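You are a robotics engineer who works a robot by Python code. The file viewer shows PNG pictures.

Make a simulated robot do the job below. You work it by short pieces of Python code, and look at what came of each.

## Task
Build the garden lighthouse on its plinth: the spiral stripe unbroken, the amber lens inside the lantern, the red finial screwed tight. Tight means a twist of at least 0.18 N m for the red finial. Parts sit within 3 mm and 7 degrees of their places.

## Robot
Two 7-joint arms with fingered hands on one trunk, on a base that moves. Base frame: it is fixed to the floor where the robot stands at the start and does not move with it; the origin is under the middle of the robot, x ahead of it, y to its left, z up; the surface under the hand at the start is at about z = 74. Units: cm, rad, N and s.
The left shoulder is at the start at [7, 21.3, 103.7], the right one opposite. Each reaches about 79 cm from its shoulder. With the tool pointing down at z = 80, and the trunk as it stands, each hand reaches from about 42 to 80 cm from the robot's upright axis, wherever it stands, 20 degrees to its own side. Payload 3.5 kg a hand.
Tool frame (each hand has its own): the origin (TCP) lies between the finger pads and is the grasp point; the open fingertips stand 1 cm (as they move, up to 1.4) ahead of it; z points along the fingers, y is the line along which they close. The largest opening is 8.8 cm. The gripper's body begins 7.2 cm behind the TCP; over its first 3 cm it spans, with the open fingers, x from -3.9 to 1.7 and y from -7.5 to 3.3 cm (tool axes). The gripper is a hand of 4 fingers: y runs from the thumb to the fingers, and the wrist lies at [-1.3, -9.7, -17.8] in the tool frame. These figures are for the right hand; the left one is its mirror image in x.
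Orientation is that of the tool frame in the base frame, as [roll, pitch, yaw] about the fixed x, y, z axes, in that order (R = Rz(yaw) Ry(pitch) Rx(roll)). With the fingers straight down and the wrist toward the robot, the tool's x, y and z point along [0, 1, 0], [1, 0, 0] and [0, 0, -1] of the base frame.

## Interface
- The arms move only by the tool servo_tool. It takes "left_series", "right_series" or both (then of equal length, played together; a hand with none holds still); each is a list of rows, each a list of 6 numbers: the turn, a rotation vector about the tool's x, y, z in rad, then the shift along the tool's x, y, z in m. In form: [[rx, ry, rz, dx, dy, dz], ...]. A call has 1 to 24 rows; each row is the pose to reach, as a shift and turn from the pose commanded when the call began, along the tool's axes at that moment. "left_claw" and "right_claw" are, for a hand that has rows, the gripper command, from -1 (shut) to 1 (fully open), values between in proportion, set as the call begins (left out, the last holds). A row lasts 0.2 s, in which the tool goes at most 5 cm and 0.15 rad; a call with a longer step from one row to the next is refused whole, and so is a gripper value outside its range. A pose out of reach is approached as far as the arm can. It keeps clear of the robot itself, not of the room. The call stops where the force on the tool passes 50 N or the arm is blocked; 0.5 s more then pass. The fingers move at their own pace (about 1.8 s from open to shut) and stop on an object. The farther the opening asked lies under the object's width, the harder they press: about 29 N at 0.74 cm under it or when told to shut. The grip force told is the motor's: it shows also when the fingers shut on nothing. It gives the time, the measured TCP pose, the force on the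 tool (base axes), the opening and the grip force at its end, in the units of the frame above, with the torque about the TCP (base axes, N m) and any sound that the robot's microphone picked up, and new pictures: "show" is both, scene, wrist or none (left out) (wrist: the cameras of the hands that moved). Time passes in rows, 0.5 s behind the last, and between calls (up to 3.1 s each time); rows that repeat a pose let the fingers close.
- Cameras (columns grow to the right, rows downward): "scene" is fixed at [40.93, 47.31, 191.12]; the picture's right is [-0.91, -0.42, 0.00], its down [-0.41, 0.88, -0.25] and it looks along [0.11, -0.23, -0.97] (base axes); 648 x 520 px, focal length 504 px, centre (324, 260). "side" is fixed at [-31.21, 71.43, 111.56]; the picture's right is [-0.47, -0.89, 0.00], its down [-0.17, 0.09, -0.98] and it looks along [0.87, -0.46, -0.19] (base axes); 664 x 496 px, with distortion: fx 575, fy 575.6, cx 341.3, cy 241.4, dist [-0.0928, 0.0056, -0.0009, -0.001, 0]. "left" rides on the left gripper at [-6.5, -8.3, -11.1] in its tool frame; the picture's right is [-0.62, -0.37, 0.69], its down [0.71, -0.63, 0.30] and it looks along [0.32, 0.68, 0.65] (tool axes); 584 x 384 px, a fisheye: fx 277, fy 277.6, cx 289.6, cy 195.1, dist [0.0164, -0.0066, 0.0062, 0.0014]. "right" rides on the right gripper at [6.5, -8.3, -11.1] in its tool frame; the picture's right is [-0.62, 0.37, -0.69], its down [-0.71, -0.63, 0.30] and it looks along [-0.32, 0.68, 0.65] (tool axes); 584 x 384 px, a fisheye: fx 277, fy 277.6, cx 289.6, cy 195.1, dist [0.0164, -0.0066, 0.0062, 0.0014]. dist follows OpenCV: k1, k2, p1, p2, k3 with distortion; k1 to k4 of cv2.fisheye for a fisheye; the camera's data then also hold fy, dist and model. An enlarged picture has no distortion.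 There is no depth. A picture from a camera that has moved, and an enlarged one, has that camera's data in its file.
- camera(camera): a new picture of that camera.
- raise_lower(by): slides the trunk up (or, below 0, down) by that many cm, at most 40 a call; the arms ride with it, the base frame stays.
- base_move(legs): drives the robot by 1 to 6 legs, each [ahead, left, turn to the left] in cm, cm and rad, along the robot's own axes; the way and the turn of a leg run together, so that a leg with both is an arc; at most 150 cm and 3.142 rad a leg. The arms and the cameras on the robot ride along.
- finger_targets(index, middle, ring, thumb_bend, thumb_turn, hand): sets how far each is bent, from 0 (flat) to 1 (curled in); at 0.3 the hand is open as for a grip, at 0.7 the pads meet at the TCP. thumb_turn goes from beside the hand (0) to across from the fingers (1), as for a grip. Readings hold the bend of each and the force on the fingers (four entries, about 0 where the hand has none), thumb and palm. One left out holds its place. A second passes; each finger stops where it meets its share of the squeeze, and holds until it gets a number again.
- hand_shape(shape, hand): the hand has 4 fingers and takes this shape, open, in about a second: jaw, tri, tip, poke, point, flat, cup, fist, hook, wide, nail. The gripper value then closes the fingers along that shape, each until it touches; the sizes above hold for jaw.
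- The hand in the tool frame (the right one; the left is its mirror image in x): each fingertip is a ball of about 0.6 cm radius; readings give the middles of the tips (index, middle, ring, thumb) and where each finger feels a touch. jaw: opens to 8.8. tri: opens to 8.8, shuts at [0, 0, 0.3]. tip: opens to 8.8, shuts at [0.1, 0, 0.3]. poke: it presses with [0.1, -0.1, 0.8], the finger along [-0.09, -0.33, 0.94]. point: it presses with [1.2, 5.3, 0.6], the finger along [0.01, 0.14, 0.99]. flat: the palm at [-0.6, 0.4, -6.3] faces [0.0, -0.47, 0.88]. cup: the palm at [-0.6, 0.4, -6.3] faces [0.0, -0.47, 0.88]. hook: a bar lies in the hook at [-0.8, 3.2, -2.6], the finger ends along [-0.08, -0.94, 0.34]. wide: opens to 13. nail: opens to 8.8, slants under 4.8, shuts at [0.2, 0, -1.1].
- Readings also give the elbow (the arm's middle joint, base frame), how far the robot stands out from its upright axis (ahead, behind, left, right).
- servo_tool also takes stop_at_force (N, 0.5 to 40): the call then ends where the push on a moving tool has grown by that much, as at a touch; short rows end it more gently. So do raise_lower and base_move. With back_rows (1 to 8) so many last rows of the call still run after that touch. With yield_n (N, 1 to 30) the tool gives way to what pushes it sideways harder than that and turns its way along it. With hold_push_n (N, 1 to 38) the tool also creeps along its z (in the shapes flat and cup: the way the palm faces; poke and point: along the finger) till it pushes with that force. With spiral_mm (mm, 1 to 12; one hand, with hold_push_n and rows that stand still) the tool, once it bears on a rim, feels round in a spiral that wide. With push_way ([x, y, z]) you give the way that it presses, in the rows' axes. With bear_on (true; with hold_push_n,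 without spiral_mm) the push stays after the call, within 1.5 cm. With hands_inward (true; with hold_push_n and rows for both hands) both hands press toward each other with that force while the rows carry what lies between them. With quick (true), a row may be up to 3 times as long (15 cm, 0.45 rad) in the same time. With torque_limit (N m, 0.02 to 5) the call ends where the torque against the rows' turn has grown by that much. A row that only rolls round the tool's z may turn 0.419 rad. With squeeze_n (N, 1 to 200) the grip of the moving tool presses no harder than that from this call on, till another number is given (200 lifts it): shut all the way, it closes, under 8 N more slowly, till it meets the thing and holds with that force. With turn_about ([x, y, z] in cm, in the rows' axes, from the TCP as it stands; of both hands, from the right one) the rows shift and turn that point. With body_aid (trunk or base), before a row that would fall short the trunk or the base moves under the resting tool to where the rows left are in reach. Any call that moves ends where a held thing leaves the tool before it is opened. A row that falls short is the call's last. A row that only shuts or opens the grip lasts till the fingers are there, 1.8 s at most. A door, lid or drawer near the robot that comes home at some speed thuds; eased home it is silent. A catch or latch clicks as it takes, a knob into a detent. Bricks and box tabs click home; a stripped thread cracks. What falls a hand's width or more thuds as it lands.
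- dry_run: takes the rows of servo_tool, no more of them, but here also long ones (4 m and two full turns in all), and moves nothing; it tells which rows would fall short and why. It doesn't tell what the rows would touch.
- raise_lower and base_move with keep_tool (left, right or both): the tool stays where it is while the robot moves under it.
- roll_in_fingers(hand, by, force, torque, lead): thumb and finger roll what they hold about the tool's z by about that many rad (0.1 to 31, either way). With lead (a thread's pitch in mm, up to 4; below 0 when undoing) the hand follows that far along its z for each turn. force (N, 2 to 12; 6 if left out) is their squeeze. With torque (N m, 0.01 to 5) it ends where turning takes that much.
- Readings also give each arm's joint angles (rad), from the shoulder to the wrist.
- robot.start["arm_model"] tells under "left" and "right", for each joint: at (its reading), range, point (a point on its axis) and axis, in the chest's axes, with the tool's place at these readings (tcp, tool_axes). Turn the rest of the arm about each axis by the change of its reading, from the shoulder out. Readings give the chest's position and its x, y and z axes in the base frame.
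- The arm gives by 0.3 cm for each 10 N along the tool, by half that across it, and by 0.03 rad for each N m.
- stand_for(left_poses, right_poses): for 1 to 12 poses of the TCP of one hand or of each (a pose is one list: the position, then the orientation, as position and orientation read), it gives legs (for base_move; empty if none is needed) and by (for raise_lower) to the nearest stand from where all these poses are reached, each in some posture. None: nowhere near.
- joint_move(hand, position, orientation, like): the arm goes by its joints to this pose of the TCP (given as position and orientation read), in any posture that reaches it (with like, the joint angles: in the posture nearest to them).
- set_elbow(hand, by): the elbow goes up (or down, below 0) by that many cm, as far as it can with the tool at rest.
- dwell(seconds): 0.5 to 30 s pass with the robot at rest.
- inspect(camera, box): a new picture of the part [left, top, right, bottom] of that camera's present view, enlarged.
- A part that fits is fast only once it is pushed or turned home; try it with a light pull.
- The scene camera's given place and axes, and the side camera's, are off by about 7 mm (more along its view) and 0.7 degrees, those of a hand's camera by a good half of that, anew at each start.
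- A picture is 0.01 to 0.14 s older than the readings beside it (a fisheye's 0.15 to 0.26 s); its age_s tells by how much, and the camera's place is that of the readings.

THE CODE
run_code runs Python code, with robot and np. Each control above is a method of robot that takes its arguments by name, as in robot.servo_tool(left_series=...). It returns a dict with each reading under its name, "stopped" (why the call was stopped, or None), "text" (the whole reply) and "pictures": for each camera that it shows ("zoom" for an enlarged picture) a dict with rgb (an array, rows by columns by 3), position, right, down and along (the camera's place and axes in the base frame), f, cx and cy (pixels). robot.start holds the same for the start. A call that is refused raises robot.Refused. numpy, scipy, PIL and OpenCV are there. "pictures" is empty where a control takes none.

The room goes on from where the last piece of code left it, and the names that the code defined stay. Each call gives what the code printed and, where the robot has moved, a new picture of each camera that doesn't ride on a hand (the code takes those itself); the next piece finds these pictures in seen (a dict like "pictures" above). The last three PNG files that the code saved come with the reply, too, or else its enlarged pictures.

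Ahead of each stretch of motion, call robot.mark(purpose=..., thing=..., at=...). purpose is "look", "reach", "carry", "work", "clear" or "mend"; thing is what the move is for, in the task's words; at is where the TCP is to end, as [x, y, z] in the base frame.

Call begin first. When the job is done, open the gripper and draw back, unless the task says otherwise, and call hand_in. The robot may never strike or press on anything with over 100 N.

Request:
begin()

```text
The code runs in /workdir/runs/start0.
clock: 0.0
left_position: [40.5, 39.21, 107.12]
left_orientation: [-3.138, 0.002, 1.572]
left_contact_force: [-0.1, -0.3, 0.1]
left_moment: [-0.01, 0.03, -0.03]
left_gripper_width: 8.77
left_finger_force: 0.1
left_shape: jaw
left_bend: [0.3, 0.3, 0.3, 0.3, 0.97]
left_finger forces: [0.0, 0.0, 0.0, 0.0, 0.0, 0.0]
left_fingertips: [[-0.46, 4.81, 0.26], [0.9, 4.99, 0.33], [2.28, 4.97, -0.05], [0.08, -4.9, 0.18]]
left_joint angles: [2.93, -0.141, -1.093, 1.936, -0.979, -0.534, -0.213]
left_elbow: [14.47, 19.95, 132.28]
right_position: [56.12, -2.62, 100.27]
right_orientation: [-3.138, -0.001, 1.571]
right_contact_force: [-0.1, 0.8, -0.5]
right_moment: [0.01, 0.01, 0.03]
right_gripper_width: 8.75
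right_finger_force: 0.1
right_shape: jaw
right_bend: [0.3, 0.3, 0.3, 0.3, 0.97]
right_finger forces: [0.1, 0.1, 0.0, 0.1, 0.0, 0.0]
right_fingertips: [[0.44, 4.91, 0.06], [-0.88, 4.99, 0.26], [-2.3, 4.99, -0.04], [-0.02, -4.99, 0.08]]
right_joint angles: [2.567, 0.005, 0.78, 1.534, 0.791, -0.374, -0.033]
right_elbow: [24.83, -19.29, 127.58]
trunk travel left (down, up): [-60.0, 24.0]
robot x, y, heading: [-0.06, 0.17, 0.002]
stands out: [62.5, 26.5, 44.7, 27.7]
chest position: [0.3, -0.02, 103.68]
chest axes: [[1.0, 0.0, -0.0026], [0.0, 1.0, -0.0009], [0.0026, 0.0009, 1.0]]
at 0 s; pictures: scene, side
```

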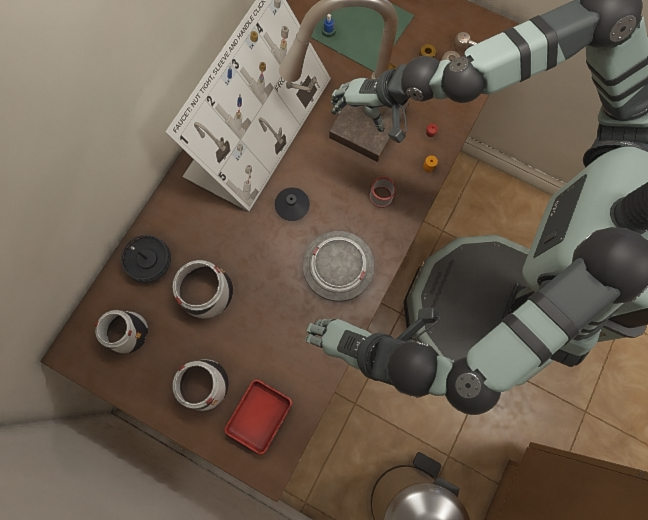

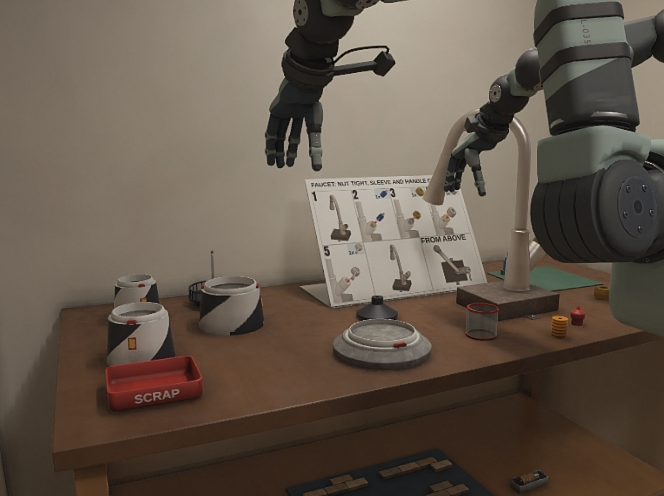

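```python
import os
from PIL import Image
print(robot.start.keys())
print(robot.start['pictures'].keys())
for k,v in robot.start['pictures'].items():
    print(k,{a:b for a,b in v.items() if a!='rgb'})
def save(p,name): Image.fromarray(np.asarray(p['rgb']).astype('uint8')).save(name)
def zoom(cam,box,name=None):
    r=robot.inspect(camera=cam,box=box)
    p=r['pictures']['zoom']
    if name: save(p,name)
    return p
z1=zoom('scene',[80,220,250,430],'z1.png')
z2=zoom('scene',[260,110,460,310],'z2.png')
z3=zoom('side',[90,240,280,400],'z3.png')
print({a:b for a,b in z1.items() if a!='rgb'}, z1['rgb'].shape)
```

```text
dict_keys(['stopped', 'text', 'clock', 'left_position', 'left_orientation', 'left_contact_force', 'left_moment', 'left_gripper_width', 'left_finger_force', 'left_shape', 'left_bend', 'left_finger forces', 'left_fingertips', 'left_joint angles', 'left_elbow', 'right_position', 'right_orientation', 'right_contact_force', 'right_moment', 'right_gripper_width', 'right_finger_force', 'right_shape', 'right_bend', 'right_finger forces', 'right_fingertips', 'right_joint angles', 'right_elbow', 'trunk travel left (down, up)', 'robot x, y, heading', 'stands out', 'chest position', 'chest axes', 'pictures', 'arm_model'])
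dict_keys(['scene', 'right', 'left', 'side'])
scene {'position': array([ 40.93,  47.31, 191.12]), 'right': array([-0.9053, -0.4247,  0.    ]), 'down': array([-0.4112,  0.8764, -0.2509]), 'along': array([ 0.1065, -0.2271, -0.968 ]), 'f': 503.6, 'cx': 324.0, 'cy': 260.0, 'age_s': 0.036}
right {'position': array([ 47.9 ,   3.84, 111.55]), 'right': array([ 0.3706, -0.6191,  0.6924]), 'down': array([-0.6295, -0.7155, -0.3028]), 'along': array([ 0.6829, -0.3237, -0.6549]), 'f': 277.0, 'cx': 289.6, 'cy': 195.1, 'fy': 277.6, 'dist': array([ 0.0164, -0.0066,  0.0062,  0.0014]), 'model': 'fisheye', 'age_s': 0.211}
left {'position': array([ 31.89,  32.55, 118.18]), 'right': array([-0.3686, -0.6211, -0.6916]), 'down': array([-0.6303,  0.7139, -0.3051]), 'along': array([ 0.6832,  0.3235, -0.6547]), 'f': 277.0, 'cx': 289.6, 'cy': 195.1, 'fy': 277.6, 'dist': array([ 0.0164, -0.0066,  0.0062,  0.0014]), 'model': 'fisheye', 'age_s': 0.209}
side {'position': array([-31.21,  71.43, 111.56]), 'right': array([-0.4654, -0.8851,  0.    ]), 'down': array([-0.1702,  0.0895, -0.9813]), 'along': array([ 0.8686, -0.4567, -0.1923]), 'f': 575.0, 'cx': 341.3, 'cy': 241.4, 'fy': 575.6, 'dist': array([-0.0928,  0.0056, -0.0009, -0.001 ,  0.    ]), 'model': 'radial', 'age_s': 0.057}
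{'position': array([ 40.93,  47.31, 191.12]), 'right': array([-0.9053, -0.4247,  0.    ]), 'down': array([-0.4112,  0.8764, -0.2509]), 'along': array([ 0.1065, -0.2271, -0.968 ]), 'f': 1246.9, 'cx': 717.7, 'cy': 99.0, 'age_s': 0.036} (520, 648, 3)
at 0 s; pictures: z1.png, z2.png, z3.png
```

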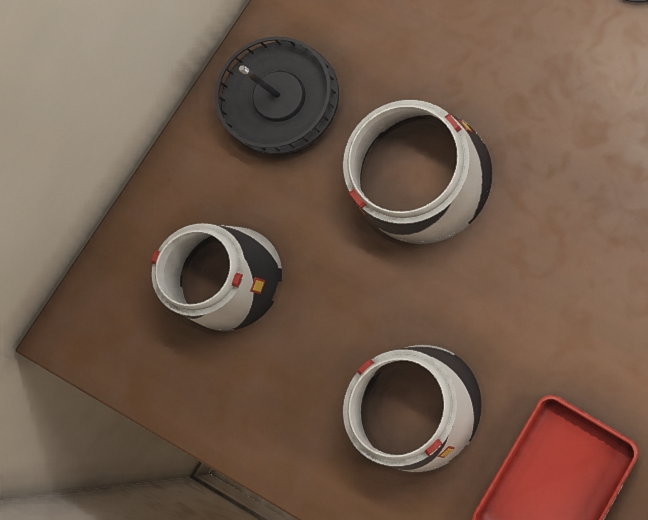

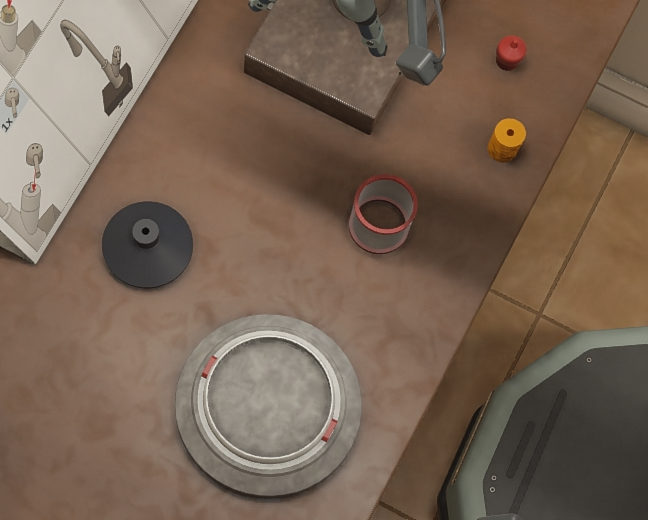

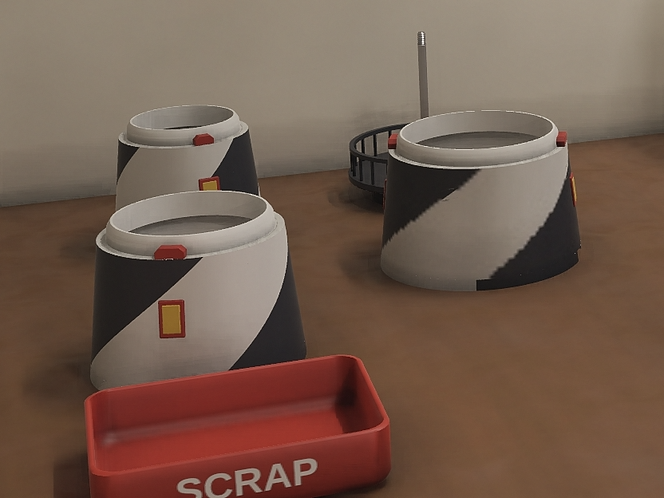

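```python
z1=zoom('side',[320,280,440,380],'z1.png')
z2=zoom('side',[450,270,610,360],'z2.png')
z3=zoom('side',[180,240,290,345],'z3.png')
```

```text
at 0 s; pictures: z1.png, z2.png, z3.png
```

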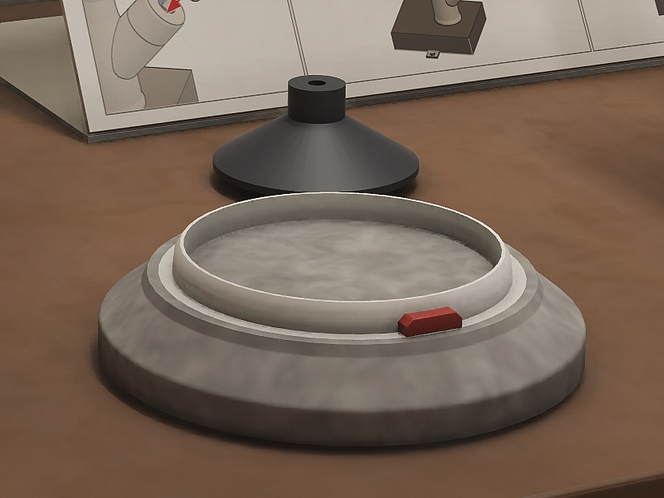

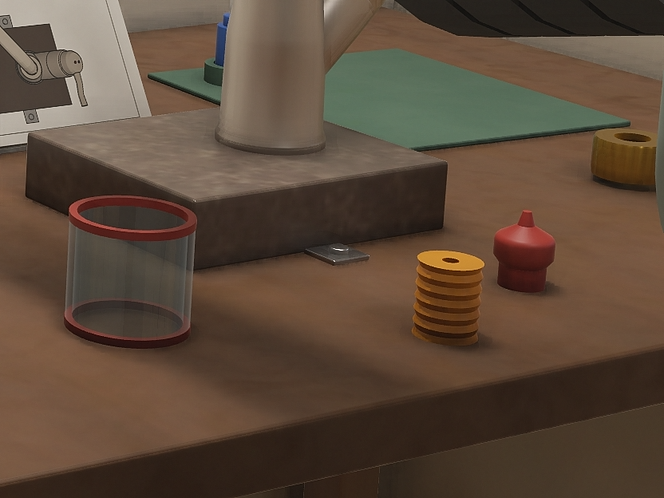

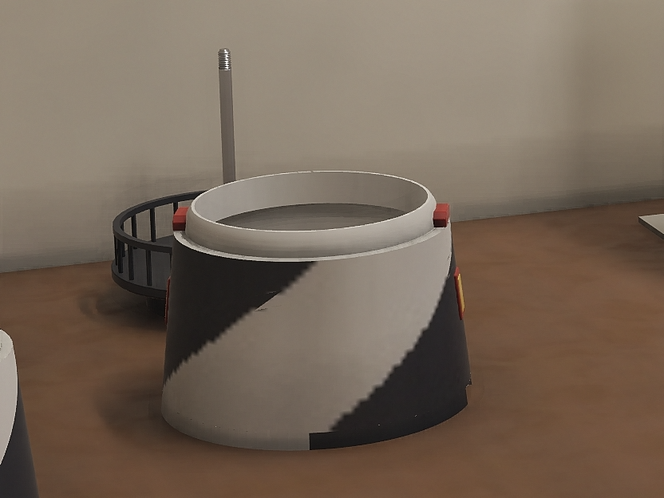

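```python
save(robot.start['pictures']['left'],'l.png')
save(robot.start['pictures']['right'],'r.png')
z3=zoom('side',[290,170,500,320],'z3.png')
print(robot.start['arm_model'])
```

```text
{'left': {'at': [2.93058, -0.14085, -1.09258, 1.93522, -0.97913, -0.53477, -0.21293], 'range': [[-1.15192, 2.96706], [-0.40143, 2.56563], [-2.56563, 2.56563], [0.03491, 2.51327], [-1.46608, 1.46608], [-2.00713, 2.00713], [-3.00197, 3.00197]], 'point': [[6.73, 14.45, 0.05], [6.73, 21.2, 0.05], [8.55, 19.95, 8.63], [14.15, 19.57, 28.71], [23.44, 39.41, 24.28], [30.07, 40.19, 21.51], [33.4, 40.19, 17.13]], 'axis': [[0.0, -1.0, -0.0009], [-0.9784, -0.0002, 0.2069], [-0.2049, 0.1413, -0.9685], [-0.8552, 0.4555, 0.2474], [0.3611, 0.1812, 0.9148], [0.1684, -0.9775, 0.1272], [-0.6051, -0.0007, 0.7961]], 'slides': [False, False, False, False, False, False, False], 'tcp': [39.83, 38.94, 3.76], 'tool_axes': [[-0.0001, 1.0, 0.0008], [1.0, 0.0001, 0.0041], [0.0041, 0.0008, -1.0]]}, 'right': {'at': [2.56686, 0.00489, 0.77999, 1.53467, 0.79116, -0.37437, -0.03246], 'range': [[-1.15192, 2.96706], [-0.40143, 2.56563], [-2.56563, 2.56563], [0.03491, 2.51327], [-1.46608, 1.46608], [-2.00713, 2.00713], [-3.00197, 3.00197]], 'point': [[6.73, -14.63, 0.02], [6.73, -21.38, 0.01], [11.53, -21.43, 7.46], [24.44, -19.51, 23.72], [39.65, -4.03, 18.42], [45.83, -4.11, 14.66], [49.16, -4.1, 10.28]], 'axis': [[0.0, -1.0, -0.0009], [0.8408, 0.0005, -0.5414], [0.5414, -0.0057, 0.8408], [-0.5894, 0.7105, 0.3843], [-0.5194, 0.0311, -0.854], [-0.0256, -0.9995, -0.0208], [0.6051, 0.001, -0.7962]], 'slides': [False, False, False, False, False, False, False], 'tcp': [55.59, -2.82, -3.08], 'tool_axes': [[-0.0002, 1.0, 0.0011], [1.0, 0.0002, 0.0041], [0.0041, 0.0011, -1.0]]}}
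at 0 s; pictures: l.png, r.png, z3.png
```

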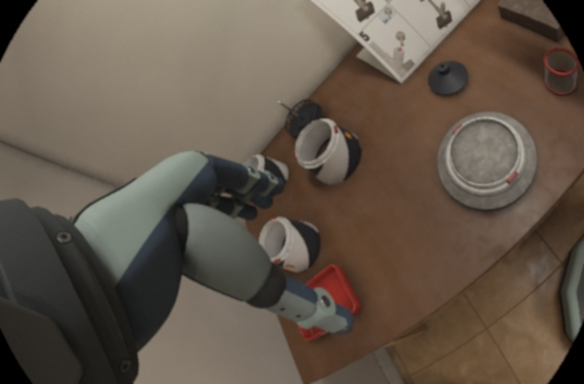

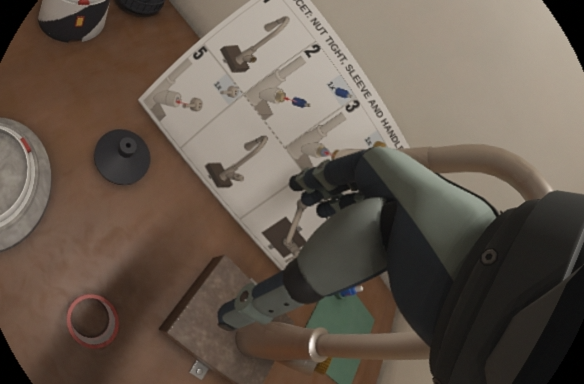

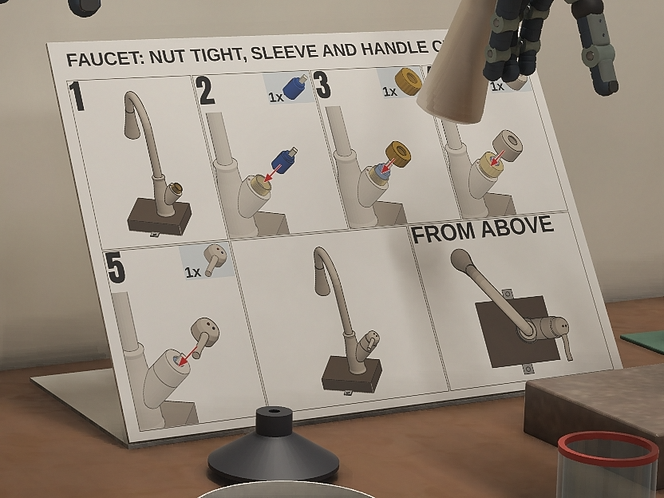

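```python
Z={}
Z['sc_A']=zoom('scene',[150,245,258,332],'z1.png')
Z['sc_B']=zoom('scene',[145,340,253,427],'z2.png')
Z['sc_C']=zoom('scene',[70,288,178,375],'z3.png')
for k,p in Z.items(): print(k,{a:b for a,b in p.items() if a!='rgb'})
```

```text
sc_A {'position': array([ 40.93,  47.31, 191.12]), 'right': array([-0.9053, -0.4247,  0.    ]), 'down': array([-0.4112,  0.8764, -0.2509]), 'along': array([ 0.1065, -0.2271, -0.968 ]), 'f': 3009.8, 'cx': 1041.2, 'cy': 89.7, 'age_s': 0.036}
sc_B {'position': array([ 40.93,  47.31, 191.12]), 'right': array([-0.9053, -0.4247,  0.    ]), 'down': array([-0.4112,  0.8764, -0.2509]), 'along': array([ 0.1065, -0.2271, -0.968 ]), 'f': 3009.8, 'cx': 1071.1, 'cy': -478.2, 'age_s': 0.036}
sc_C {'position': array([ 40.93,  47.31, 191.12]), 'right': array([-0.9053, -0.4247,  0.    ]), 'down': array([-0.4112,  0.8764, -0.2509]), 'along': array([ 0.1065, -0.2271, -0.968 ]), 'f': 3009.8, 'cx': 1519.4, 'cy': -167.4, 'age_s': 0.036}
at 0 s; pictures: z1.png, z2.png, z3.png
```

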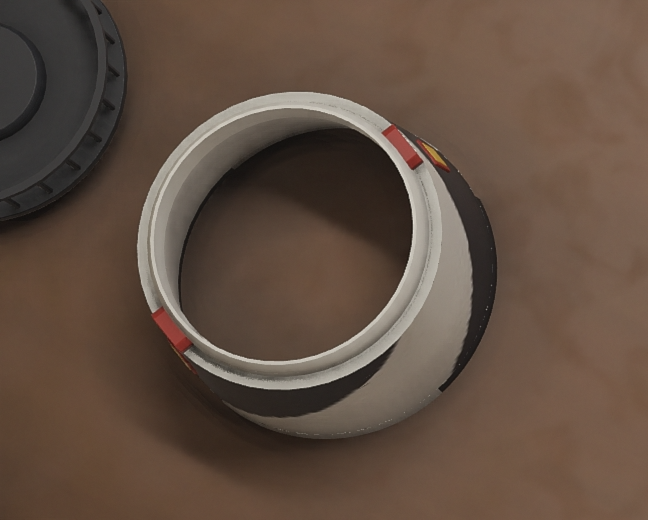

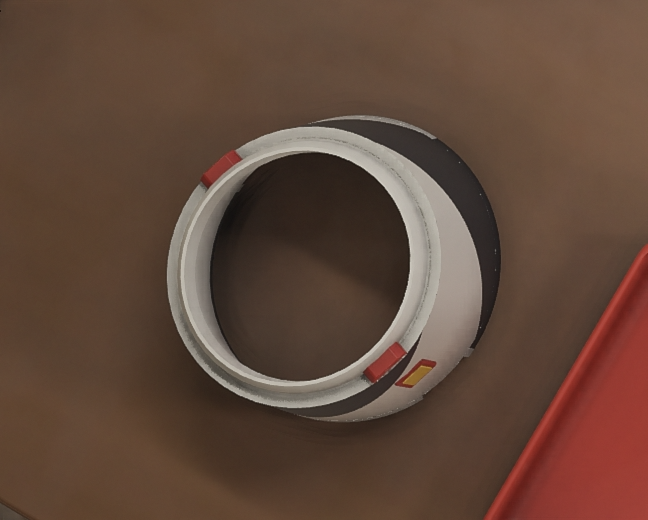

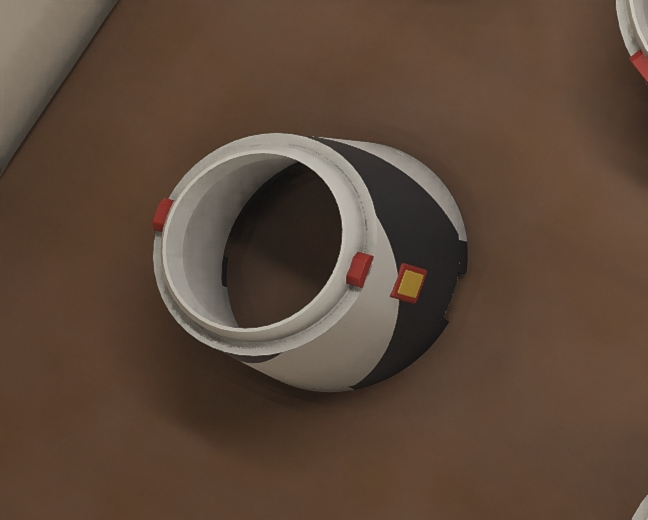

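```python
Z['sc_P']=zoom('scene',[285,222,393,309],'z1.png')
Z['sc_G']=zoom('scene',[92,215,200,302],'z2.png')
Z['sc_S']=zoom('scene',[355,118,463,210],'z3.png')
for k,p in Z.items(): print(k,{a:b for a,b in p.items() if a!='rgb'})
```

```text
sc_A {'position': array([ 40.93,  47.31, 191.12]), 'right': array([-0.9053, -0.4247,  0.    ]), 'down': array([-0.4112,  0.8764, -0.2509]), 'along': array([ 0.1065, -0.2271, -0.968 ]), 'f': 3009.8, 'cx': 1041.2, 'cy': 89.7, 'age_s': 0.036}
sc_B {'position': array([ 40.93,  47.31, 191.12]), 'right': array([-0.9053, -0.4247,  0.    ]), 'down': array([-0.4112,  0.8764, -0.2509]), 'along': array([ 0.1065, -0.2271, -0.968 ]), 'f': 3009.8, 'cx': 1071.1, 'cy': -478.2, 'age_s': 0.036}
sc_C {'position': array([ 40.93,  47.31, 191.12]), 'right': array([-0.9053, -0.4247,  0.    ]), 'down': array([-0.4112,  0.8764, -0.2509]), 'along': array([ 0.1065, -0.2271, -0.968 ]), 'f': 3009.8, 'cx': 1519.4, 'cy': -167.4, 'age_s': 0.036}
sc_P {'position': array([ 40.93,  47.31, 191.12]), 'right': array([-0.9053, -0.4247,  0.    ]), 'down': array([-0.4112,  0.8764, -0.2509]), 'along': array([ 0.1065, -0.2271, -0.968 ]), 'f': 3009.8, 'cx': 234.3, 'cy': 227.1, 'age_s': 0.036}
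sc_G {'position': array([ 40.93,  47.31, 191.12]), 'right': array([-0.9053, -0.4247,  0.    ]), 'down': array([-0.4112,  0.8764, -0.2509]), 'along': array([ 0.1065, -0.2271, -0.968 ]), 'f': 3009.8, 'cx': 1387.9, 'cy': 269.0, 'age_s': 0.036}
sc_S {'position': array([ 40.93,  47.31, 191.12]), 'right': array([-0.9053, -0.4247,  0.    ]), 'down': array([-0.4112,  0.8764, -0.2509]), 'along': array([ 0.1065, -0.2271, -0.968 ]), 'f': 2846.3, 'cx': -156.4, 'cy': 802.6, 'age_s': 0.036}
at 0 s; pictures: z1.png, z2.png, z3.png
```

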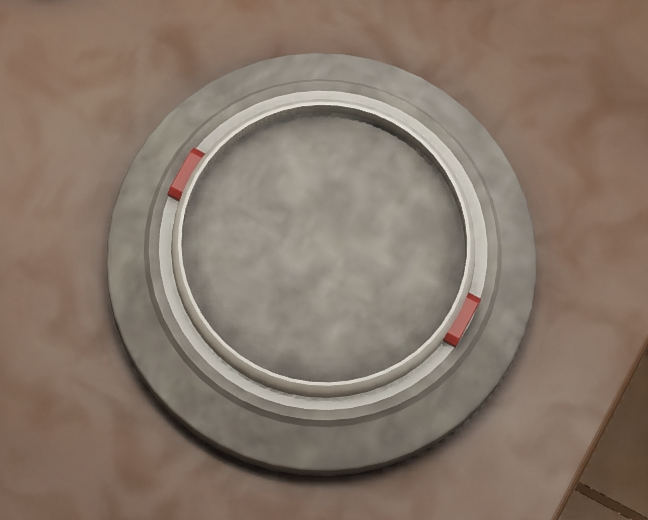

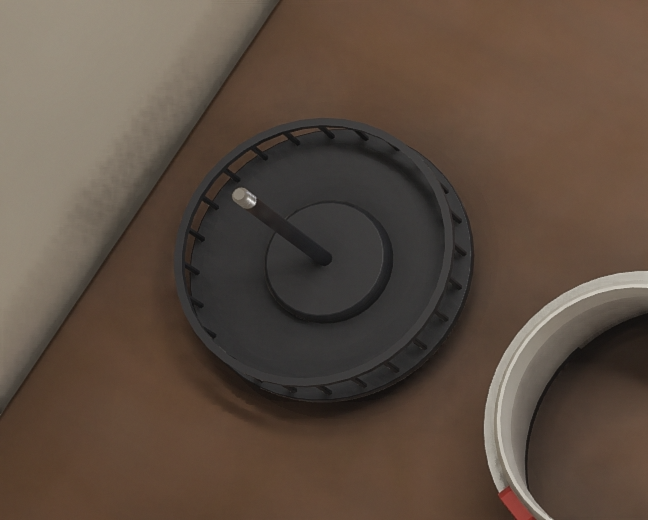

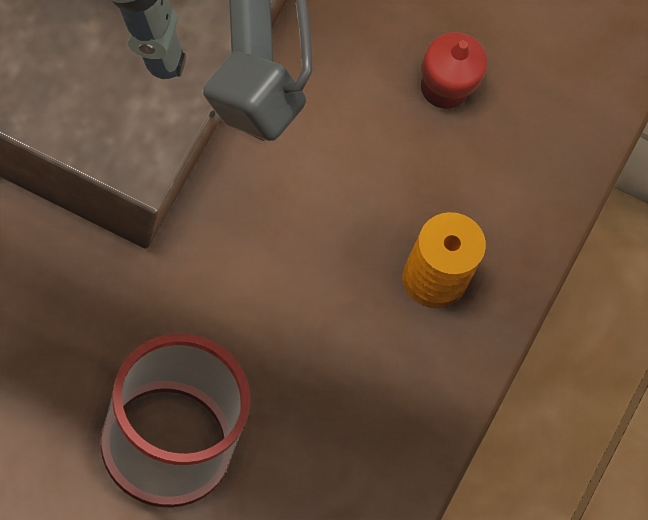

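```python
import cv2
from scipy.spatial.transform import Rotation as Rot
from scipy.optimize import least_squares
def axes(p): return np.array([p['right'],p['down'],p['along']],float)
def proj(p,X):
    X=np.atleast_2d(np.asarray(X,float)); c=(X-p['position'])@axes(p).T
    fx=p['f']; fy=p.get('fy',fx)
    m=p.get('model')
    if m=='fisheye':
        r=np.hypot(c[:,0],c[:,1]); th=np.arctan2(r,c[:,2]); k=p['dist']
        td=th*(1+k[0]*th**2+k[1]*th**4+k[2]*th**6+k[3]*th**8)
        s=td/np.maximum(r,1e-9); x=c[:,0]*s;y=c[:,1]*s
    else:
        x=c[:,0]/c[:,2];y=c[:,1]/c[:,2]
        if m=='radial':
            k1,k2,p1,p2,k3=p['dist']; r2=x*x+y*y; s=1+k1*r2+k2*r2**2+k3*r2**3
            x,y=x*s+2*p1*x*y+p2*(r2+2*x*x), y*s+p1*(r2+2*y*y)+2*p2*x*y
    return np.stack([p['cx']+fx*x,p['cy']+fy*y],1)
def ray(p,uv):
    uv=np.atleast_2d(np.asarray(uv,float)); fx=p['f']; fy=p.get('fy',fx)
    x=(uv[:,0]-p['cx'])/fx; y=(uv[:,1]-p['cy'])/fy; m=p.get('model')
    if m=='fisheye':
        td=np.hypot(x,y); th=td.copy(); k=p['dist']
        for i in range(20): th=td/(1+k[0]*th**2+k[1]*th**4+k[2]*th**6+k[3]*th**8)
        s=np.sin(th)/np.maximum(td,1e-9); c=np.stack([x*s,y*s,np.cos(th)],1)
    else:
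        if m=='radial':
            u=cv2.undistortPoints(np.stack([x,y],1).reshape(-1,1,2),np.eye(3),np.array(p['dist'])).reshape(-1,2); x,y=u[:,0],u[:,1]
        c=np.stack([x,y,np.ones_like(x)],1); c/=np.linalg.norm(c,axis=1)[:,None]
    return c@axes(p)
def onz(p,uv,z):
    d=ray(p,uv); t=(z-p['position'][2])/d[:,2]; return p['position']+d*t[:,None]
def tri(obs):
    A=np.zeros((3,3));b=np.zeros(3)
    for p,uv in obs:
        d=ray(p,uv)[0];M=np.eye(3)-np.outer(d,d);A+=M;b+=M@p['position']
    X=np.linalg.solve(A,b)
    return X,[float(np.linalg.norm(np.cross(X-p['position'],ray(p,uv)[0]))) for p,uv in obs]
np.set_printoptions(precision=2,suppress=True,linewidth=160)
Z['si_P']=zoom('side',[320,280,440,380]); Z['si_S']=zoom('side',[450,270,610,360]); Z['si_A']=zoom('side',[180,240,290,345]); Z['si_T']=zoom('side',[90,240,280,400])
Z['sc_R']=zoom('scene',[260,110,460,310])
print('rod tip',tri([(Z['sc_G'],(241,196)),(Z['si_A'],(224,50))]))
print('finial tip',tri([(Z['sc_S'],(463,44)),(Z['si_S'],(527,211))]))
print('lens top',tri([(Z['sc_S'],(452,243)),(Z['si_S'],(451,260))]))
print('lantern top',tri([(Z['sc_S'],(181,398)),(Z['si_S'],(133,213))]))
print('roof top',tri([(Z['sc_R'],(145,231)),(Z['si_P'],(317,82))]))
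print('plinth top',tri([(Z['sc_P'],(324,243)),(Z['si_P'],(342,243))]))
print('plinth lug',tri([(Z['sc_P'],(462,319)),(Z['si_P'],(430,313))]))
print('A top',tri([(Z['sc_A'],(283,235)),(Z['si_A'],(312,201))]))
print('A lug1',tri([(Z['sc_A'],(402,147)),(Z['si_A'],(442,207))]))
print('A lug2',tri([(Z['sc_A'],(171,331)),(Z['si_A'],(180,211))]))
print('B top',tri([(Z['sc_B'],(297,266)),(Z['si_T'],(188,213))]))
print('B lug',tri([(Z['sc_B'],(385,361)),(Z['si_T'],(170,248))]))
print('C top',tri([(Z['sc_C'],(254,241)),(Z['si_T'],(182,117))]))
print('C lug',tri([(Z['sc_C'],(359,268)),(Z['si_T'],(203,137))]))
```

```text
rod tip (array([91.97, 38.41, 85.11]), [0.65670012685545, 0.6568014886221404])
finial tip (array([ 43.53, -22.61,  76.77]), [0.2930731640718076, 0.2932046512138363])
lens top (array([ 40.32, -13.57,  76.59]), [0.2603675426623637, 0.2604955423228802])
lantern top (array([48.06, -0.93, 78.59]), [0.31307270331734754, 0.3131777087778433])
roof top (array([67.29, 10.61, 77.28]), [0.471616287196812, 0.4717155430118483])
plinth top (array([50.21, 20.02, 77.11]), [0.40165361437614966, 0.4017208331593462])
plinth lug (array([44.09, 20.36, 76.63]), [0.364511228557048, 0.3645699532138817])
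A top (array([76.24, 39.17, 81.65]), [0.5756192261133725, 0.5757002677707681])
A lug1 (array([73.94, 34.27, 81.34]), [0.5563998133511123, 0.5564819499119015])
A lug2 (array([78.35, 44.15, 81.33]), [0.6474531678398007, 0.6475316885353315])
B top (array([66.31, 58.49, 81.7 ]), [0.6903857181962612, 0.6904307912627514])
B lug (array([62.04, 60.06, 81.23]), [0.6780735755848077, 0.6781102771765468])
C top (array([88.18, 55.68, 81.7 ]), [0.6958280739784588, 0.6959135550705908])
C lug (array([84.45, 54.95, 81.14]), [0.700179631234533, 0.7002592564457613])
at 0 s; pictures: 017_zoom.png, 018_zoom.png, 019_zoom.png
```

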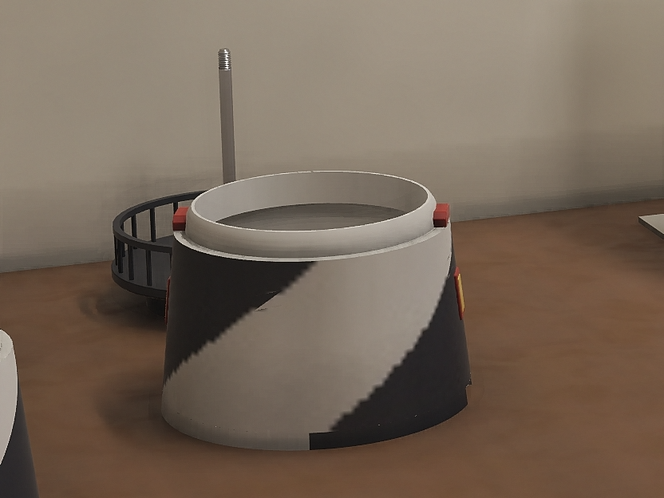

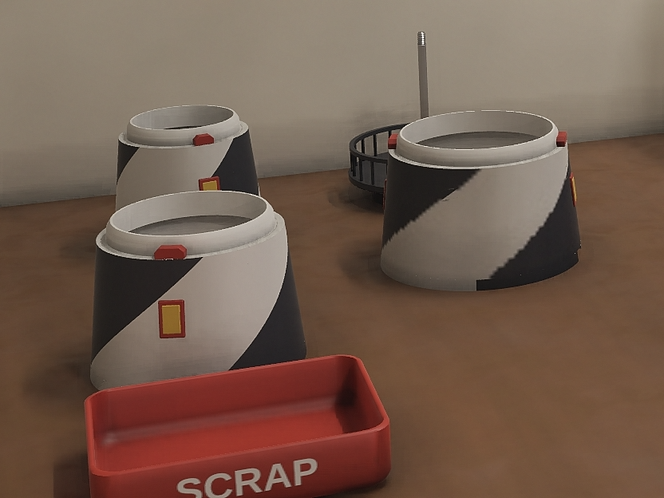

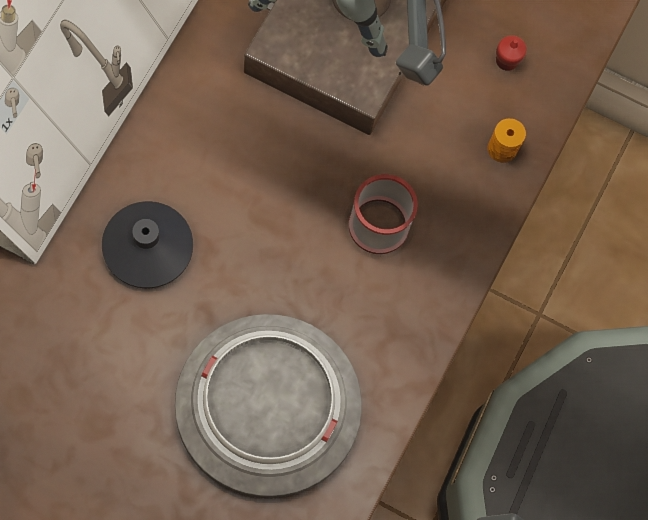

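```python
Z['l_A']=zoom('left',[260,90,380,200],'z1.png')
Z['l_P']=zoom('left',[420,50,584,220],'z2.png')
Z['l_B']=zoom('left',[240,200,340,285],'z3.png')
for k in ['l_A','l_P','l_B']: print(k,{a:b for a,b in Z[k].items() if a!='rgb'},Z[k]['rgb'].shape)
```

```text
l_A {'position': array([ 31.89,  32.55, 118.18]), 'right': array([-0.37, -0.62, -0.69]), 'down': array([-0.63,  0.71, -0.31]), 'along': array([ 0.68,  0.32, -0.65]), 'f': 1249.8, 'cx': 140.2, 'cy': 537.6, 'age_s': 0.209} (584, 584, 3)
l_P {'position': array([ 31.89,  32.55, 118.18]), 'right': array([-0.37, -0.62, -0.69]), 'down': array([-0.63,  0.71, -0.31]), 'along': array([ 0.68,  0.32, -0.65]), 'f': 255.1, 'cx': 36.8, 'cy': 546.8, 'age_s': 0.209} (584, 584, 3)
l_B {'position': array([ 31.89,  32.55, 118.18]), 'right': array([-0.37, -0.62, -0.69]), 'down': array([-0.63,  0.71, -0.31]), 'along': array([ 0.68,  0.32, -0.65]), 'f': 1546.6, 'cx': 289.3, 'cy': 16.2, 'age_s': 0.209} (584, 584, 3)
at 0 s; pictures: z1.png, z2.png, z3.png
```

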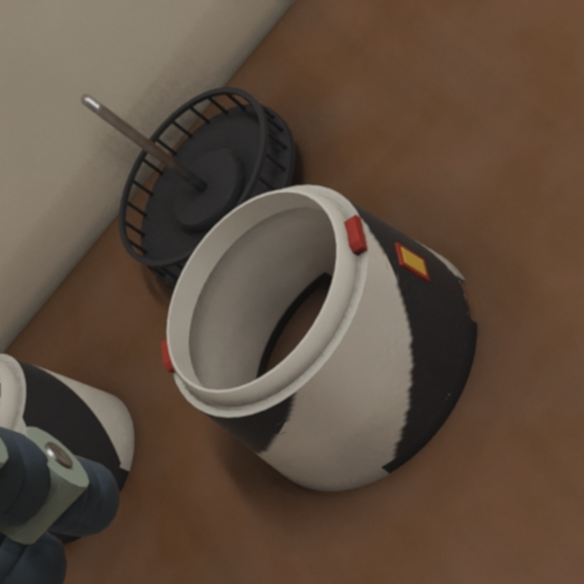

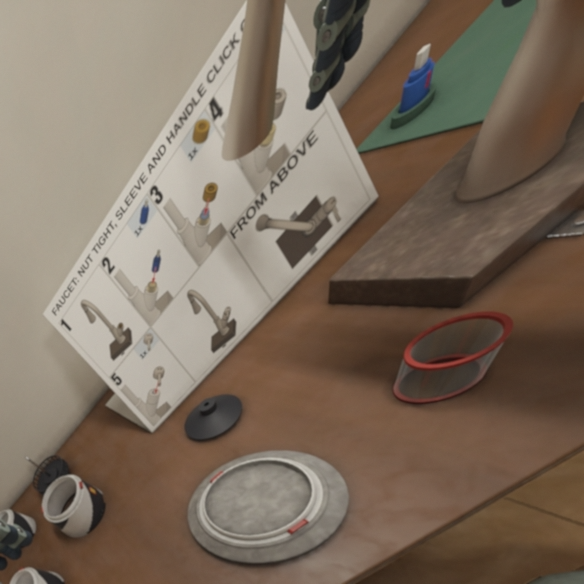

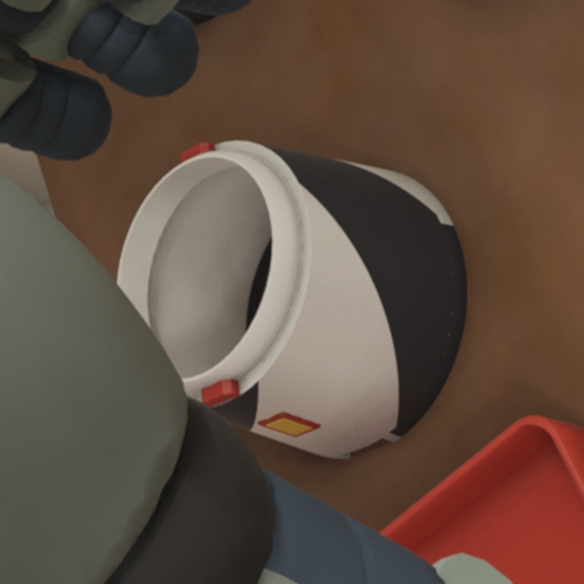

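```python
Z['r_R']=zoom('right',[0,105,160,255],'z1.png')
Z['r_L']=zoom('right',[50,280,150,360],'z2.png')
Z['r_A']=zoom('right',[30,0,180,70],'z3.png')
for k in ['r_R','r_L','r_A']: print(k,{a:b for a,b in Z[k].items() if a!='rgb'},Z[k]['rgb'].shape)
```

```text
r_R {'position': array([ 47.9 ,   3.84, 111.55]), 'right': array([ 0.37, -0.62,  0.69]), 'down': array([-0.63, -0.72, -0.3 ]), 'along': array([ 0.68, -0.32, -0.65]), 'f': 468.5, 'cx': 819.9, 'cy': 337.3, 'age_s': 0.211} (584, 584, 3)
r_L {'position': array([ 47.9 ,   3.84, 111.55]), 'right': array([ 0.37, -0.62,  0.69]), 'down': array([-0.63, -0.72, -0.3 ]), 'along': array([ 0.68, -0.32, -0.65]), 'f': 726.6, 'cx': 996.5, 'cy': -175.6, 'age_s': 0.211} (584, 584, 3)
r_A {'position': array([ 47.9 ,   3.84, 111.55]), 'right': array([ 0.37, -0.62,  0.69]), 'down': array([-0.63, -0.72, -0.3 ]), 'along': array([ 0.68, -0.32, -0.65]), 'f': 344.3, 'cx': 738.2, 'cy': 738.2, 'age_s': 0.211} (584, 584, 3)
at 0 s; pictures: z1.png, z2.png, z3.png
```

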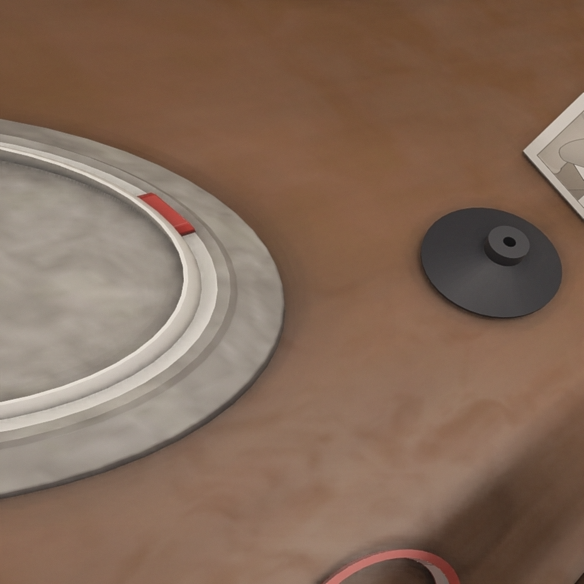

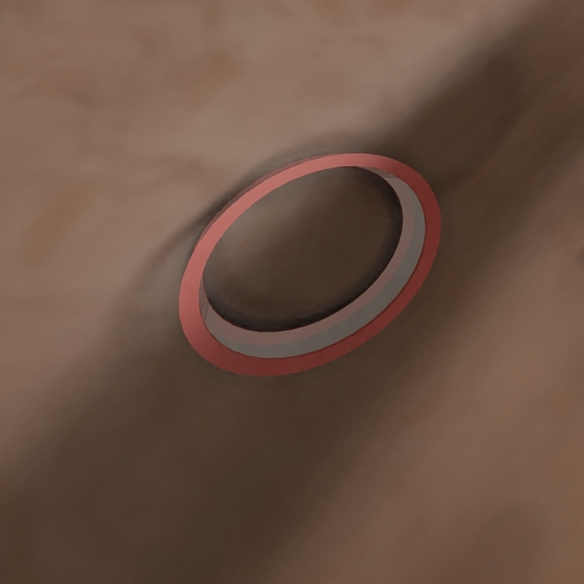

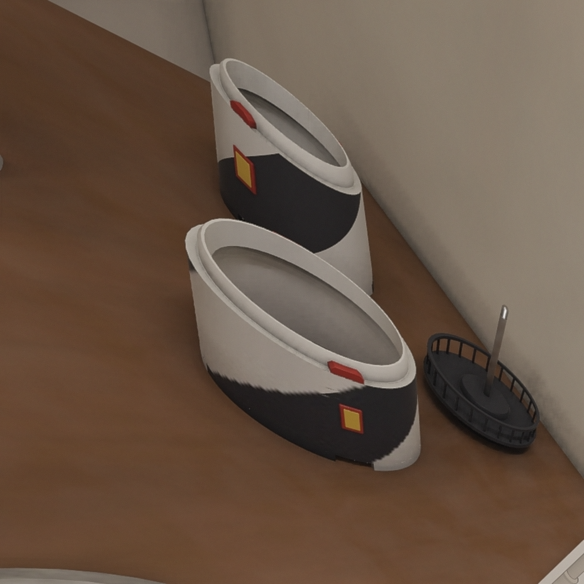

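```python
CAMS=['scene','side','left','right']
def camof(k): return {'sc':'scene','si':'side','l':'left','r':'right'}[k.split('_')[0]]
def corr(p,c):
    q=dict(p); A=axes(p)
    q['position']=np.asarray(p['position'],float)+c[:3]@A
    A2=Rot.from_rotvec(c[3:]).as_matrix().T@A
    q['right'],q['down'],q['along']=A2
    return q
PTS={
'rod':[('sc_G',(241,196)),('si_A',(224,50)),('l_A',(87,99)),('r_A',(505,307))],
'Al1':[('sc_A',(400,146)),('si_A',(442,205)),('l_A',(353,234)),('r_A',(345,367))],
'Al2':[('sc_A',(171,331)),('si_A',(181,210))],
'Aw':[('sc_A',(434,156)),('si_A',(461,297)),('l_A',(413,262)),('r_A',(351,418))],
'Cl':[('sc_C',(357,267)),('si_T',(203,136)),('r_A',(246,112))],
'Cw':[('sc_C',(409,284)),('r_A',(244,169))],
'Bl':[('sc_B',(384,360)),('si_T',(170,247)),('l_B',(216,388))],
'Bw':[('sc_B',(416,374)),('si_T',(172,319)),('l_B',(289,425))],
'roof':[('sc_R',(145,231)),('si_P',(317,82)),('r_R',(510,242)),('l_P',(207,403))],
'poster':[('sc_R',(36,264)),('si_P',(88,141)),('r_R',(524,153)),('l_P',(152,432))],
'Pl1':[('sc_P',(462,319)),('si_P',(430,312)),('l_P',(298,524))],
'Pl2':[('sc_P',(187,174)),('r_R',(164,212))],
'fin':[('sc_S',(463,44)),('si_S',(527,211))],
'lens':[('sc_S',(452,243)),('si_S',(451,260))],
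'fb':[('sc_S',(157,210)),('si_S',(196,203)),('l_P',(463,284))],
}
names=list(PTS)
X0=np.array([tri([(Z[k],uv) for k,uv in PTS[n]])[0] for n in names])
SIG={'scene':[.4,.4,.7,.007,.007,.007],'side':[.4,.4,.7,.007,.007,.007],'left':[.25,.25,.35,.004,.004,.004],'right':[.25,.25,.35,.004,.004,.004]}
def res(x):
    C=dict(zip(CAMS,x[:24].reshape(4,6))); X=x[24:].reshape(-1,3); r=[]
    for n,P in zip(names,X):
        for k,uv in PTS[n]:
            r+=list((proj(corr(Z[k],C[camof(k)]),P)[0]-uv)/1.5)
    for c in CAMS: r+=list(C[c]/SIG[c])
    return np.array(r)
s=least_squares(res,np.r_[np.zeros(24),X0.ravel()],loss='soft_l1')
CAL=dict(zip(CAMS,s.x[:24].reshape(4,6)))
for c in CAMS: print(c,CAL[c][:3],np.degrees(CAL[c][3:]))
for n,P in zip(names,s.x[24:].reshape(-1,3)):
    print(n,P,[(k,np.round(proj(corr(Z[k],CAL[camof(k)]),P)[0]-uv,1).tolist()) for k,uv in PTS[n]])
sc=corr(robot.start['pictures']['scene'],CAL['scene'])
print('table edge',onz(sc,[(490,95),(277,498),(42,362),(182,152)],73.7))
print('bin',onz(sc,[(425,485),(428,462),(372,505)],[30,3,3]*np.ones(3)))
print('base',onz(sc,[(405,305),(445,240),(415,270)],25))
```

```text
scene [ 0.21  0.   -0.01] [-0.61 -0.01 -0.18]
side [0.05 0.21 0.42] [-0.06  0.15  0.14]
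left [-0.36  0.02 -0.04] [0.16 0.26 0.05]
right [-0.    0.08  0.15] [ 0.11 -0.06 -0.15]
rod [90.95 38.86 85.08] [('sc_G', [0.0, -0.1]), ('si_A', [0.3, -0.5]), ('l_A', [-0.3, 1.1]), ('r_A', [0.3, 0.5])]
Al1 [73.03 34.81 81.37] [('sc_A', [0.9, 0.0]), ('si_A', [-0.7, 1.0]), ('l_A', [-0.7, -1.8]), ('r_A', [-0.1, -0.1])]
Al2 [77.35 44.59 81.42] [('sc_A', [-0.0, 0.0]), ('si_A', [0.0, 0.0])]
Aw [72.8  34.18 77.57] [('sc_A', [0.0, 0.0]), ('si_A', [-0.9, -4.2]), ('l_A', [1.1, 1.4]), ('r_A', [0.5, 1.4])]
Cl [83.59 55.29 81.18] [('sc_C', [-0.4, -1.1]), ('si_T', [0.2, 1.6]), ('r_A', [-0.8, -0.4])]
Cw [82.87 55.3  77.59] [('sc_C', [-0.0, -0.0]), ('r_A', [-0.0, 0.0])]
Bl [61.16 60.37 81.44] [('sc_B', [-0.3, 0.3]), ('si_T', [1.3, 0.3]), ('l_B', [-0.3, 0.1])]
Bw [60.52 60.73 77.8 ] [('sc_B', [0.7, 0.5]), ('si_T', [-1.0, -0.2]), ('l_B', [0.2, -1.1])]
roof [66.36 11.33 77.21] [('sc_R', [0.1, -0.3]), ('si_P', [0.6, 0.0]), ('r_R', [0.1, -0.4]), ('l_P', [-1.4, 2.1])]
poster [75.32 17.56 73.05] [('sc_R', [-1.5, 0.1]), ('si_P', [0.6, -0.2]), ('r_R', [-0.3, 0.2]), ('l_P', [-0.2, 1.7])]
Pl1 [43.22 21.09 76.74] [('sc_P', [0.2, -0.3]), ('si_P', [0.3, -0.0]), ('l_P', [-2.4, 1.3])]
Pl2 [55.42 20.36 76.51] [('sc_P', [0.2, 0.1]), ('r_R', [0.2, -0.2])]
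fin [ 42.79 -21.59  76.6 ] [('sc_S', [0.1, -0.0]), ('si_S', [-0.1, 0.0])]
lens [ 39.58 -12.6   76.48] [('sc_S', [0.3, -0.2]), ('si_S', [-0.4, 0.1])]
fb [51.91 -8.48 76.42] [('sc_S', [-1.7, 0.6]), ('si_S', [-0.2, 0.4]), ('l_P', [2.4, -2.0])]
table edge [[ 32.88 -37.87  73.7 ]
 [ 39.7   72.88  73.7 ]
 [101.13  70.19  73.7 ]
 [ 97.75  10.77  73.7 ]]
bin [[ 1.21 60.46 30.  ]
 [-3.5  55.33  3.  ]
 [ 8.59 76.36  3.  ]]
base [[ 27.31  12.38  25.  ]
 [ 23.72 -14.2   25.  ]
 [ 28.94  -0.05  25.  ]]
at 0 s; pictures: none, as the robot has not moved
```

```python
from scipy.ndimage import map_coordinates, gaussian_filter
def cz(k): return corr(Z[k],CAL[camof(k)])
def circ(c,r,n=120,a0=0,a1=2*np.pi):
    a=np.linspace(a0,a1,n,endpoint=False); return np.stack([c[0]+r*np.cos(a),c[1]+r*np.sin(a),np.full(n,c[2])],1)
def cres(p,uv,c,r):
    # pixel-ish residual of image points from a horizontal circle
    P=onz(p,uv,c[2]); d=P[:,:2]-c[:2]; n=np.linalg.norm(d,axis=1)
    C=proj(p,circ(c,r,720)); T=np.roll(C,-1,0)-np.roll(C,1,0); T/=np.linalg.norm(T,axis=1)[:,None]
    uv=np.atleast_2d(np.asarray(uv,float)); i=np.argmin(((uv[:,None]-C[None])**2).sum(2),1)
    e=uv-C[i]; return e[:,0]*T[i,1]-e[:,1]*T[i,0]
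def fitc(obs,x0,fix=None):
    def f(x):
        r=np.concatenate([cres(cz(k),uv,x[:3],x[3]) for k,uv in obs])
        if fix is not None: r=np.r_[r,[(x[i]-v)*200 for i,v in fix.items()]]
        return r
    s=least_squares(f,x0,loss='soft_l1',diff_step=1e-4); return s.x,round(float(np.sqrt(np.mean(s.fun**2))),2)
def overlay(p,curves,name,s=2,pts=None):
    im=cv2.resize(np.asarray(p['rgb']).astype('uint8'),None,fx=s,fy=s,interpolation=cv2.INTER_CUBIC)
    for C in curves:
        for u in proj(p,C):
            if np.all(np.abs(u)<5000): cv2.circle(im,(int(round((u[0]+.5)*s-.5)),int(round((u[1]+.5)*s-.5))),1,(0,255,0),-1)
    if pts is not None:
        for u in proj(p,pts): cv2.drawMarker(im,(int(round((u[0]+.5)*s-.5)),int(round((u[1]+.5)*s-.5))),(0,255,255),cv2.MARKER_CROSS,10,1)
    Image.fromarray(im).save(name)
print('A spig in',fitc([('sc_A',[(155,245),(280,360),(412,225),(290,108),(190,150),(370,320),(200,335)]),('si_A',[(191,210),(312,172),(432,195),(310,229)]),('l_A',[(168,330),(295,194),(336,240),(225,389)])],[75.2,39.7,81.6,4.8]))
print('A shoulder',fitc([('sc_A',[(137,250),(295,92),(441,240),(285,389),(390,345),(180,145)]),('si_A',[(173,236),(310,260),(451,222),(240,258),(400,248)]),('l_A',[(235,417),(305,184),(293,396),(350,315)])],[75.2,39.7,80.6,5.6]))
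print('A base',fitc([('sc_A',[(497,265),(335,438),(445,390),(480,200),(400,422)]),('si_A',[(310,450),(200,440),(400,437),(163,412),(466,402)]),('l_A',[(335,491),(390,473),(455,400),(477,335),(290,479)])],[75.2,39.7,73.2,6.4]))
print('B spig in',fitc([('sc_B',[(185,270),(305,151),(410,260),(290,381)]),('si_T',[(109,222),(190,193),(268,205),(190,234)]),('l_B',[(212,156),(271,240),(120,270)])],[65.4,58.8,81.6,4.1]))
print('B shoulder',fitc([('sc_B',[(167,275),(310,127),(440,260),(300,407)]),('si_T',[(96,240),(140,259),(230,253),(286,222)]),('l_B',[(240,141),(310,240),(285,340)])],[65.4,58.8,80.6,5]))
print('B base',fitc([('sc_B',[(501,255),(360,115),(440,140),(480,340),(350,421)]),('l_B',[(467,290),(440,385),(452,222),(400,176)])],[65.4,58.8,73.2,5.7],{2:73.2}))
print('C spig in',fitc([('sc_C',[(166,250),(270,152),(342,230),(245,328)]),('si_T',[(131,120),(185,106),(233,113),(180,128)])],[87.2,56,81.6,3.3]))
print('C shoulder',fitc([('sc_C',[(153,255),(275,133),(376,225),(255,355)]),('si_T',[(119,139),(160,147),(230,141),(248,127)])],[87.2,56,80.6,4]))
print('C base',fitc([('sc_C',[(467,255),(340,391),(400,370),(445,325),(420,165)])],[87.2,56,73.2,5],{2:73.2}))
print('P spig in',fitc([('sc_P',[(182,240),(325,105),(467,245),(325,382)]),('si_P',[(182,243),(340,193),(503,245),(340,299)]),('r_R',[(183,270),(100,185),(0,150),(100,374),(0,402)])],[49.3,20.7,77,5.5]))
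print('P shoulder',fitc([('sc_P',[(160,250),(325,91),(487,245),(325,410)]),('si_P',[(159,272),(340,334),(527,270),(240,322)]),('r_R',[(217,280),(110,398),(0,432)])],[49.3,20.7,76,6.4]))
print('P base',fitc([('si_P',[(340,446),(200,430),(480,430),(102,365),(583,370)]),('sc_P',[(320,477),(180,420)])],[49.3,20.7,73.2,8.4],{0:49.3,1:20.7}))
print('G rail',fitc([('sc_G',[(175,262),(325,118),(453,235),(300,387),(400,350),(220,165)]),('si_A',[(113,228),(150,201),(205,191)]),('l_A',[(120,225),(220,87),(268,135),(165,265)])],[91,38.8,77.5,5.2]))
print('G deck',fitc([('sc_G',[(474,250),(330,400),(440,345),(450,180)]),('si_A',[(112,270),(140,288),(165,292)]),('l_A',[(291,150),(275,112)])],[91,38.8,75,5.2]))
print('lantern top',fitc([('sc_S',[(113,400),(181,335),(250,398),(182,464)]),('si_S',[(69,211),(133,196),(197,215),(133,230)]),('r_L',[(179,305),(355,153),(440,220),(265,376)])],[47.2,0,78.5,2.8]))
print('lantern bot',fitc([('sc_S',[(101,440),(168,506),(120,485),(215,485)]),('si_S',[(130,348),(65,325),(189,333)])],[47.2,0,73.2,2.8]))
print('lens top',fitc([('sc_S',[(419,243),(452,212),(486,243),(452,274)]),('si_S',[(417,259),(451,251),(485,262),(451,271)])],[39.6,-12.6,76.5,1.4]))
print('roof rim',fitc([('sc_R',[(102,245),(147,201),(193,245),(147,287)]),('si_P',[(212,160),(419,160),(316,188)]),('r_R',[(421,255),(480,208),(562,272),(500,317)])],[66.4,11.3,74,3.6]))
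```

```text
A spig in (array([75.31, 39.62, 81.75,  4.76]), 1.93)
A shoulder (array([75.29, 39.64, 80.75,  5.66]), 1.66)
A base (array([75.24, 39.71, 73.15,  6.4 ]), 0.96)
B spig in (array([65.35, 58.78, 81.94,  3.96]), 1.39)
B shoulder (array([65.37, 58.79, 80.92,  4.82]), 1.19)
B base (array([65.39, 58.85, 73.2 ,  5.63]), 1.44)
C spig in (array([87.18, 56.  , 81.82,  3.17]), 0.42)
C shoulder (array([87.16, 56.02, 80.86,  4.05]), 1.19)
C base (array([87.19, 56.12, 73.2 ,  4.79]), 0.66)
P spig in (array([49.31, 20.66, 77.09,  5.56]), 1.66)
P shoulder (array([49.33, 20.7 , 76.26,  6.46]), 1.11)
P base (array([49.3 , 20.7 , 73.3 ,  8.54]), 2.36)
G rail (array([91.05, 38.9 , 76.99,  5.41]), 1.31)
G deck (array([90.98, 38.89, 74.95,  5.56]), 0.7)
lantern top (array([47.19, -0.12, 78.45,  2.92]), 1.86)
lantern bot (array([47.32, -0.11, 72.89,  2.85]), 0.52)
lens top (array([ 39.57, -12.62,  76.44,   1.48]), 0.41)
roof rim (array([66.32, 11.41, 74.02,  4.34]), 1.02)
at 0 s; pictures: none, as the robot has not moved
```

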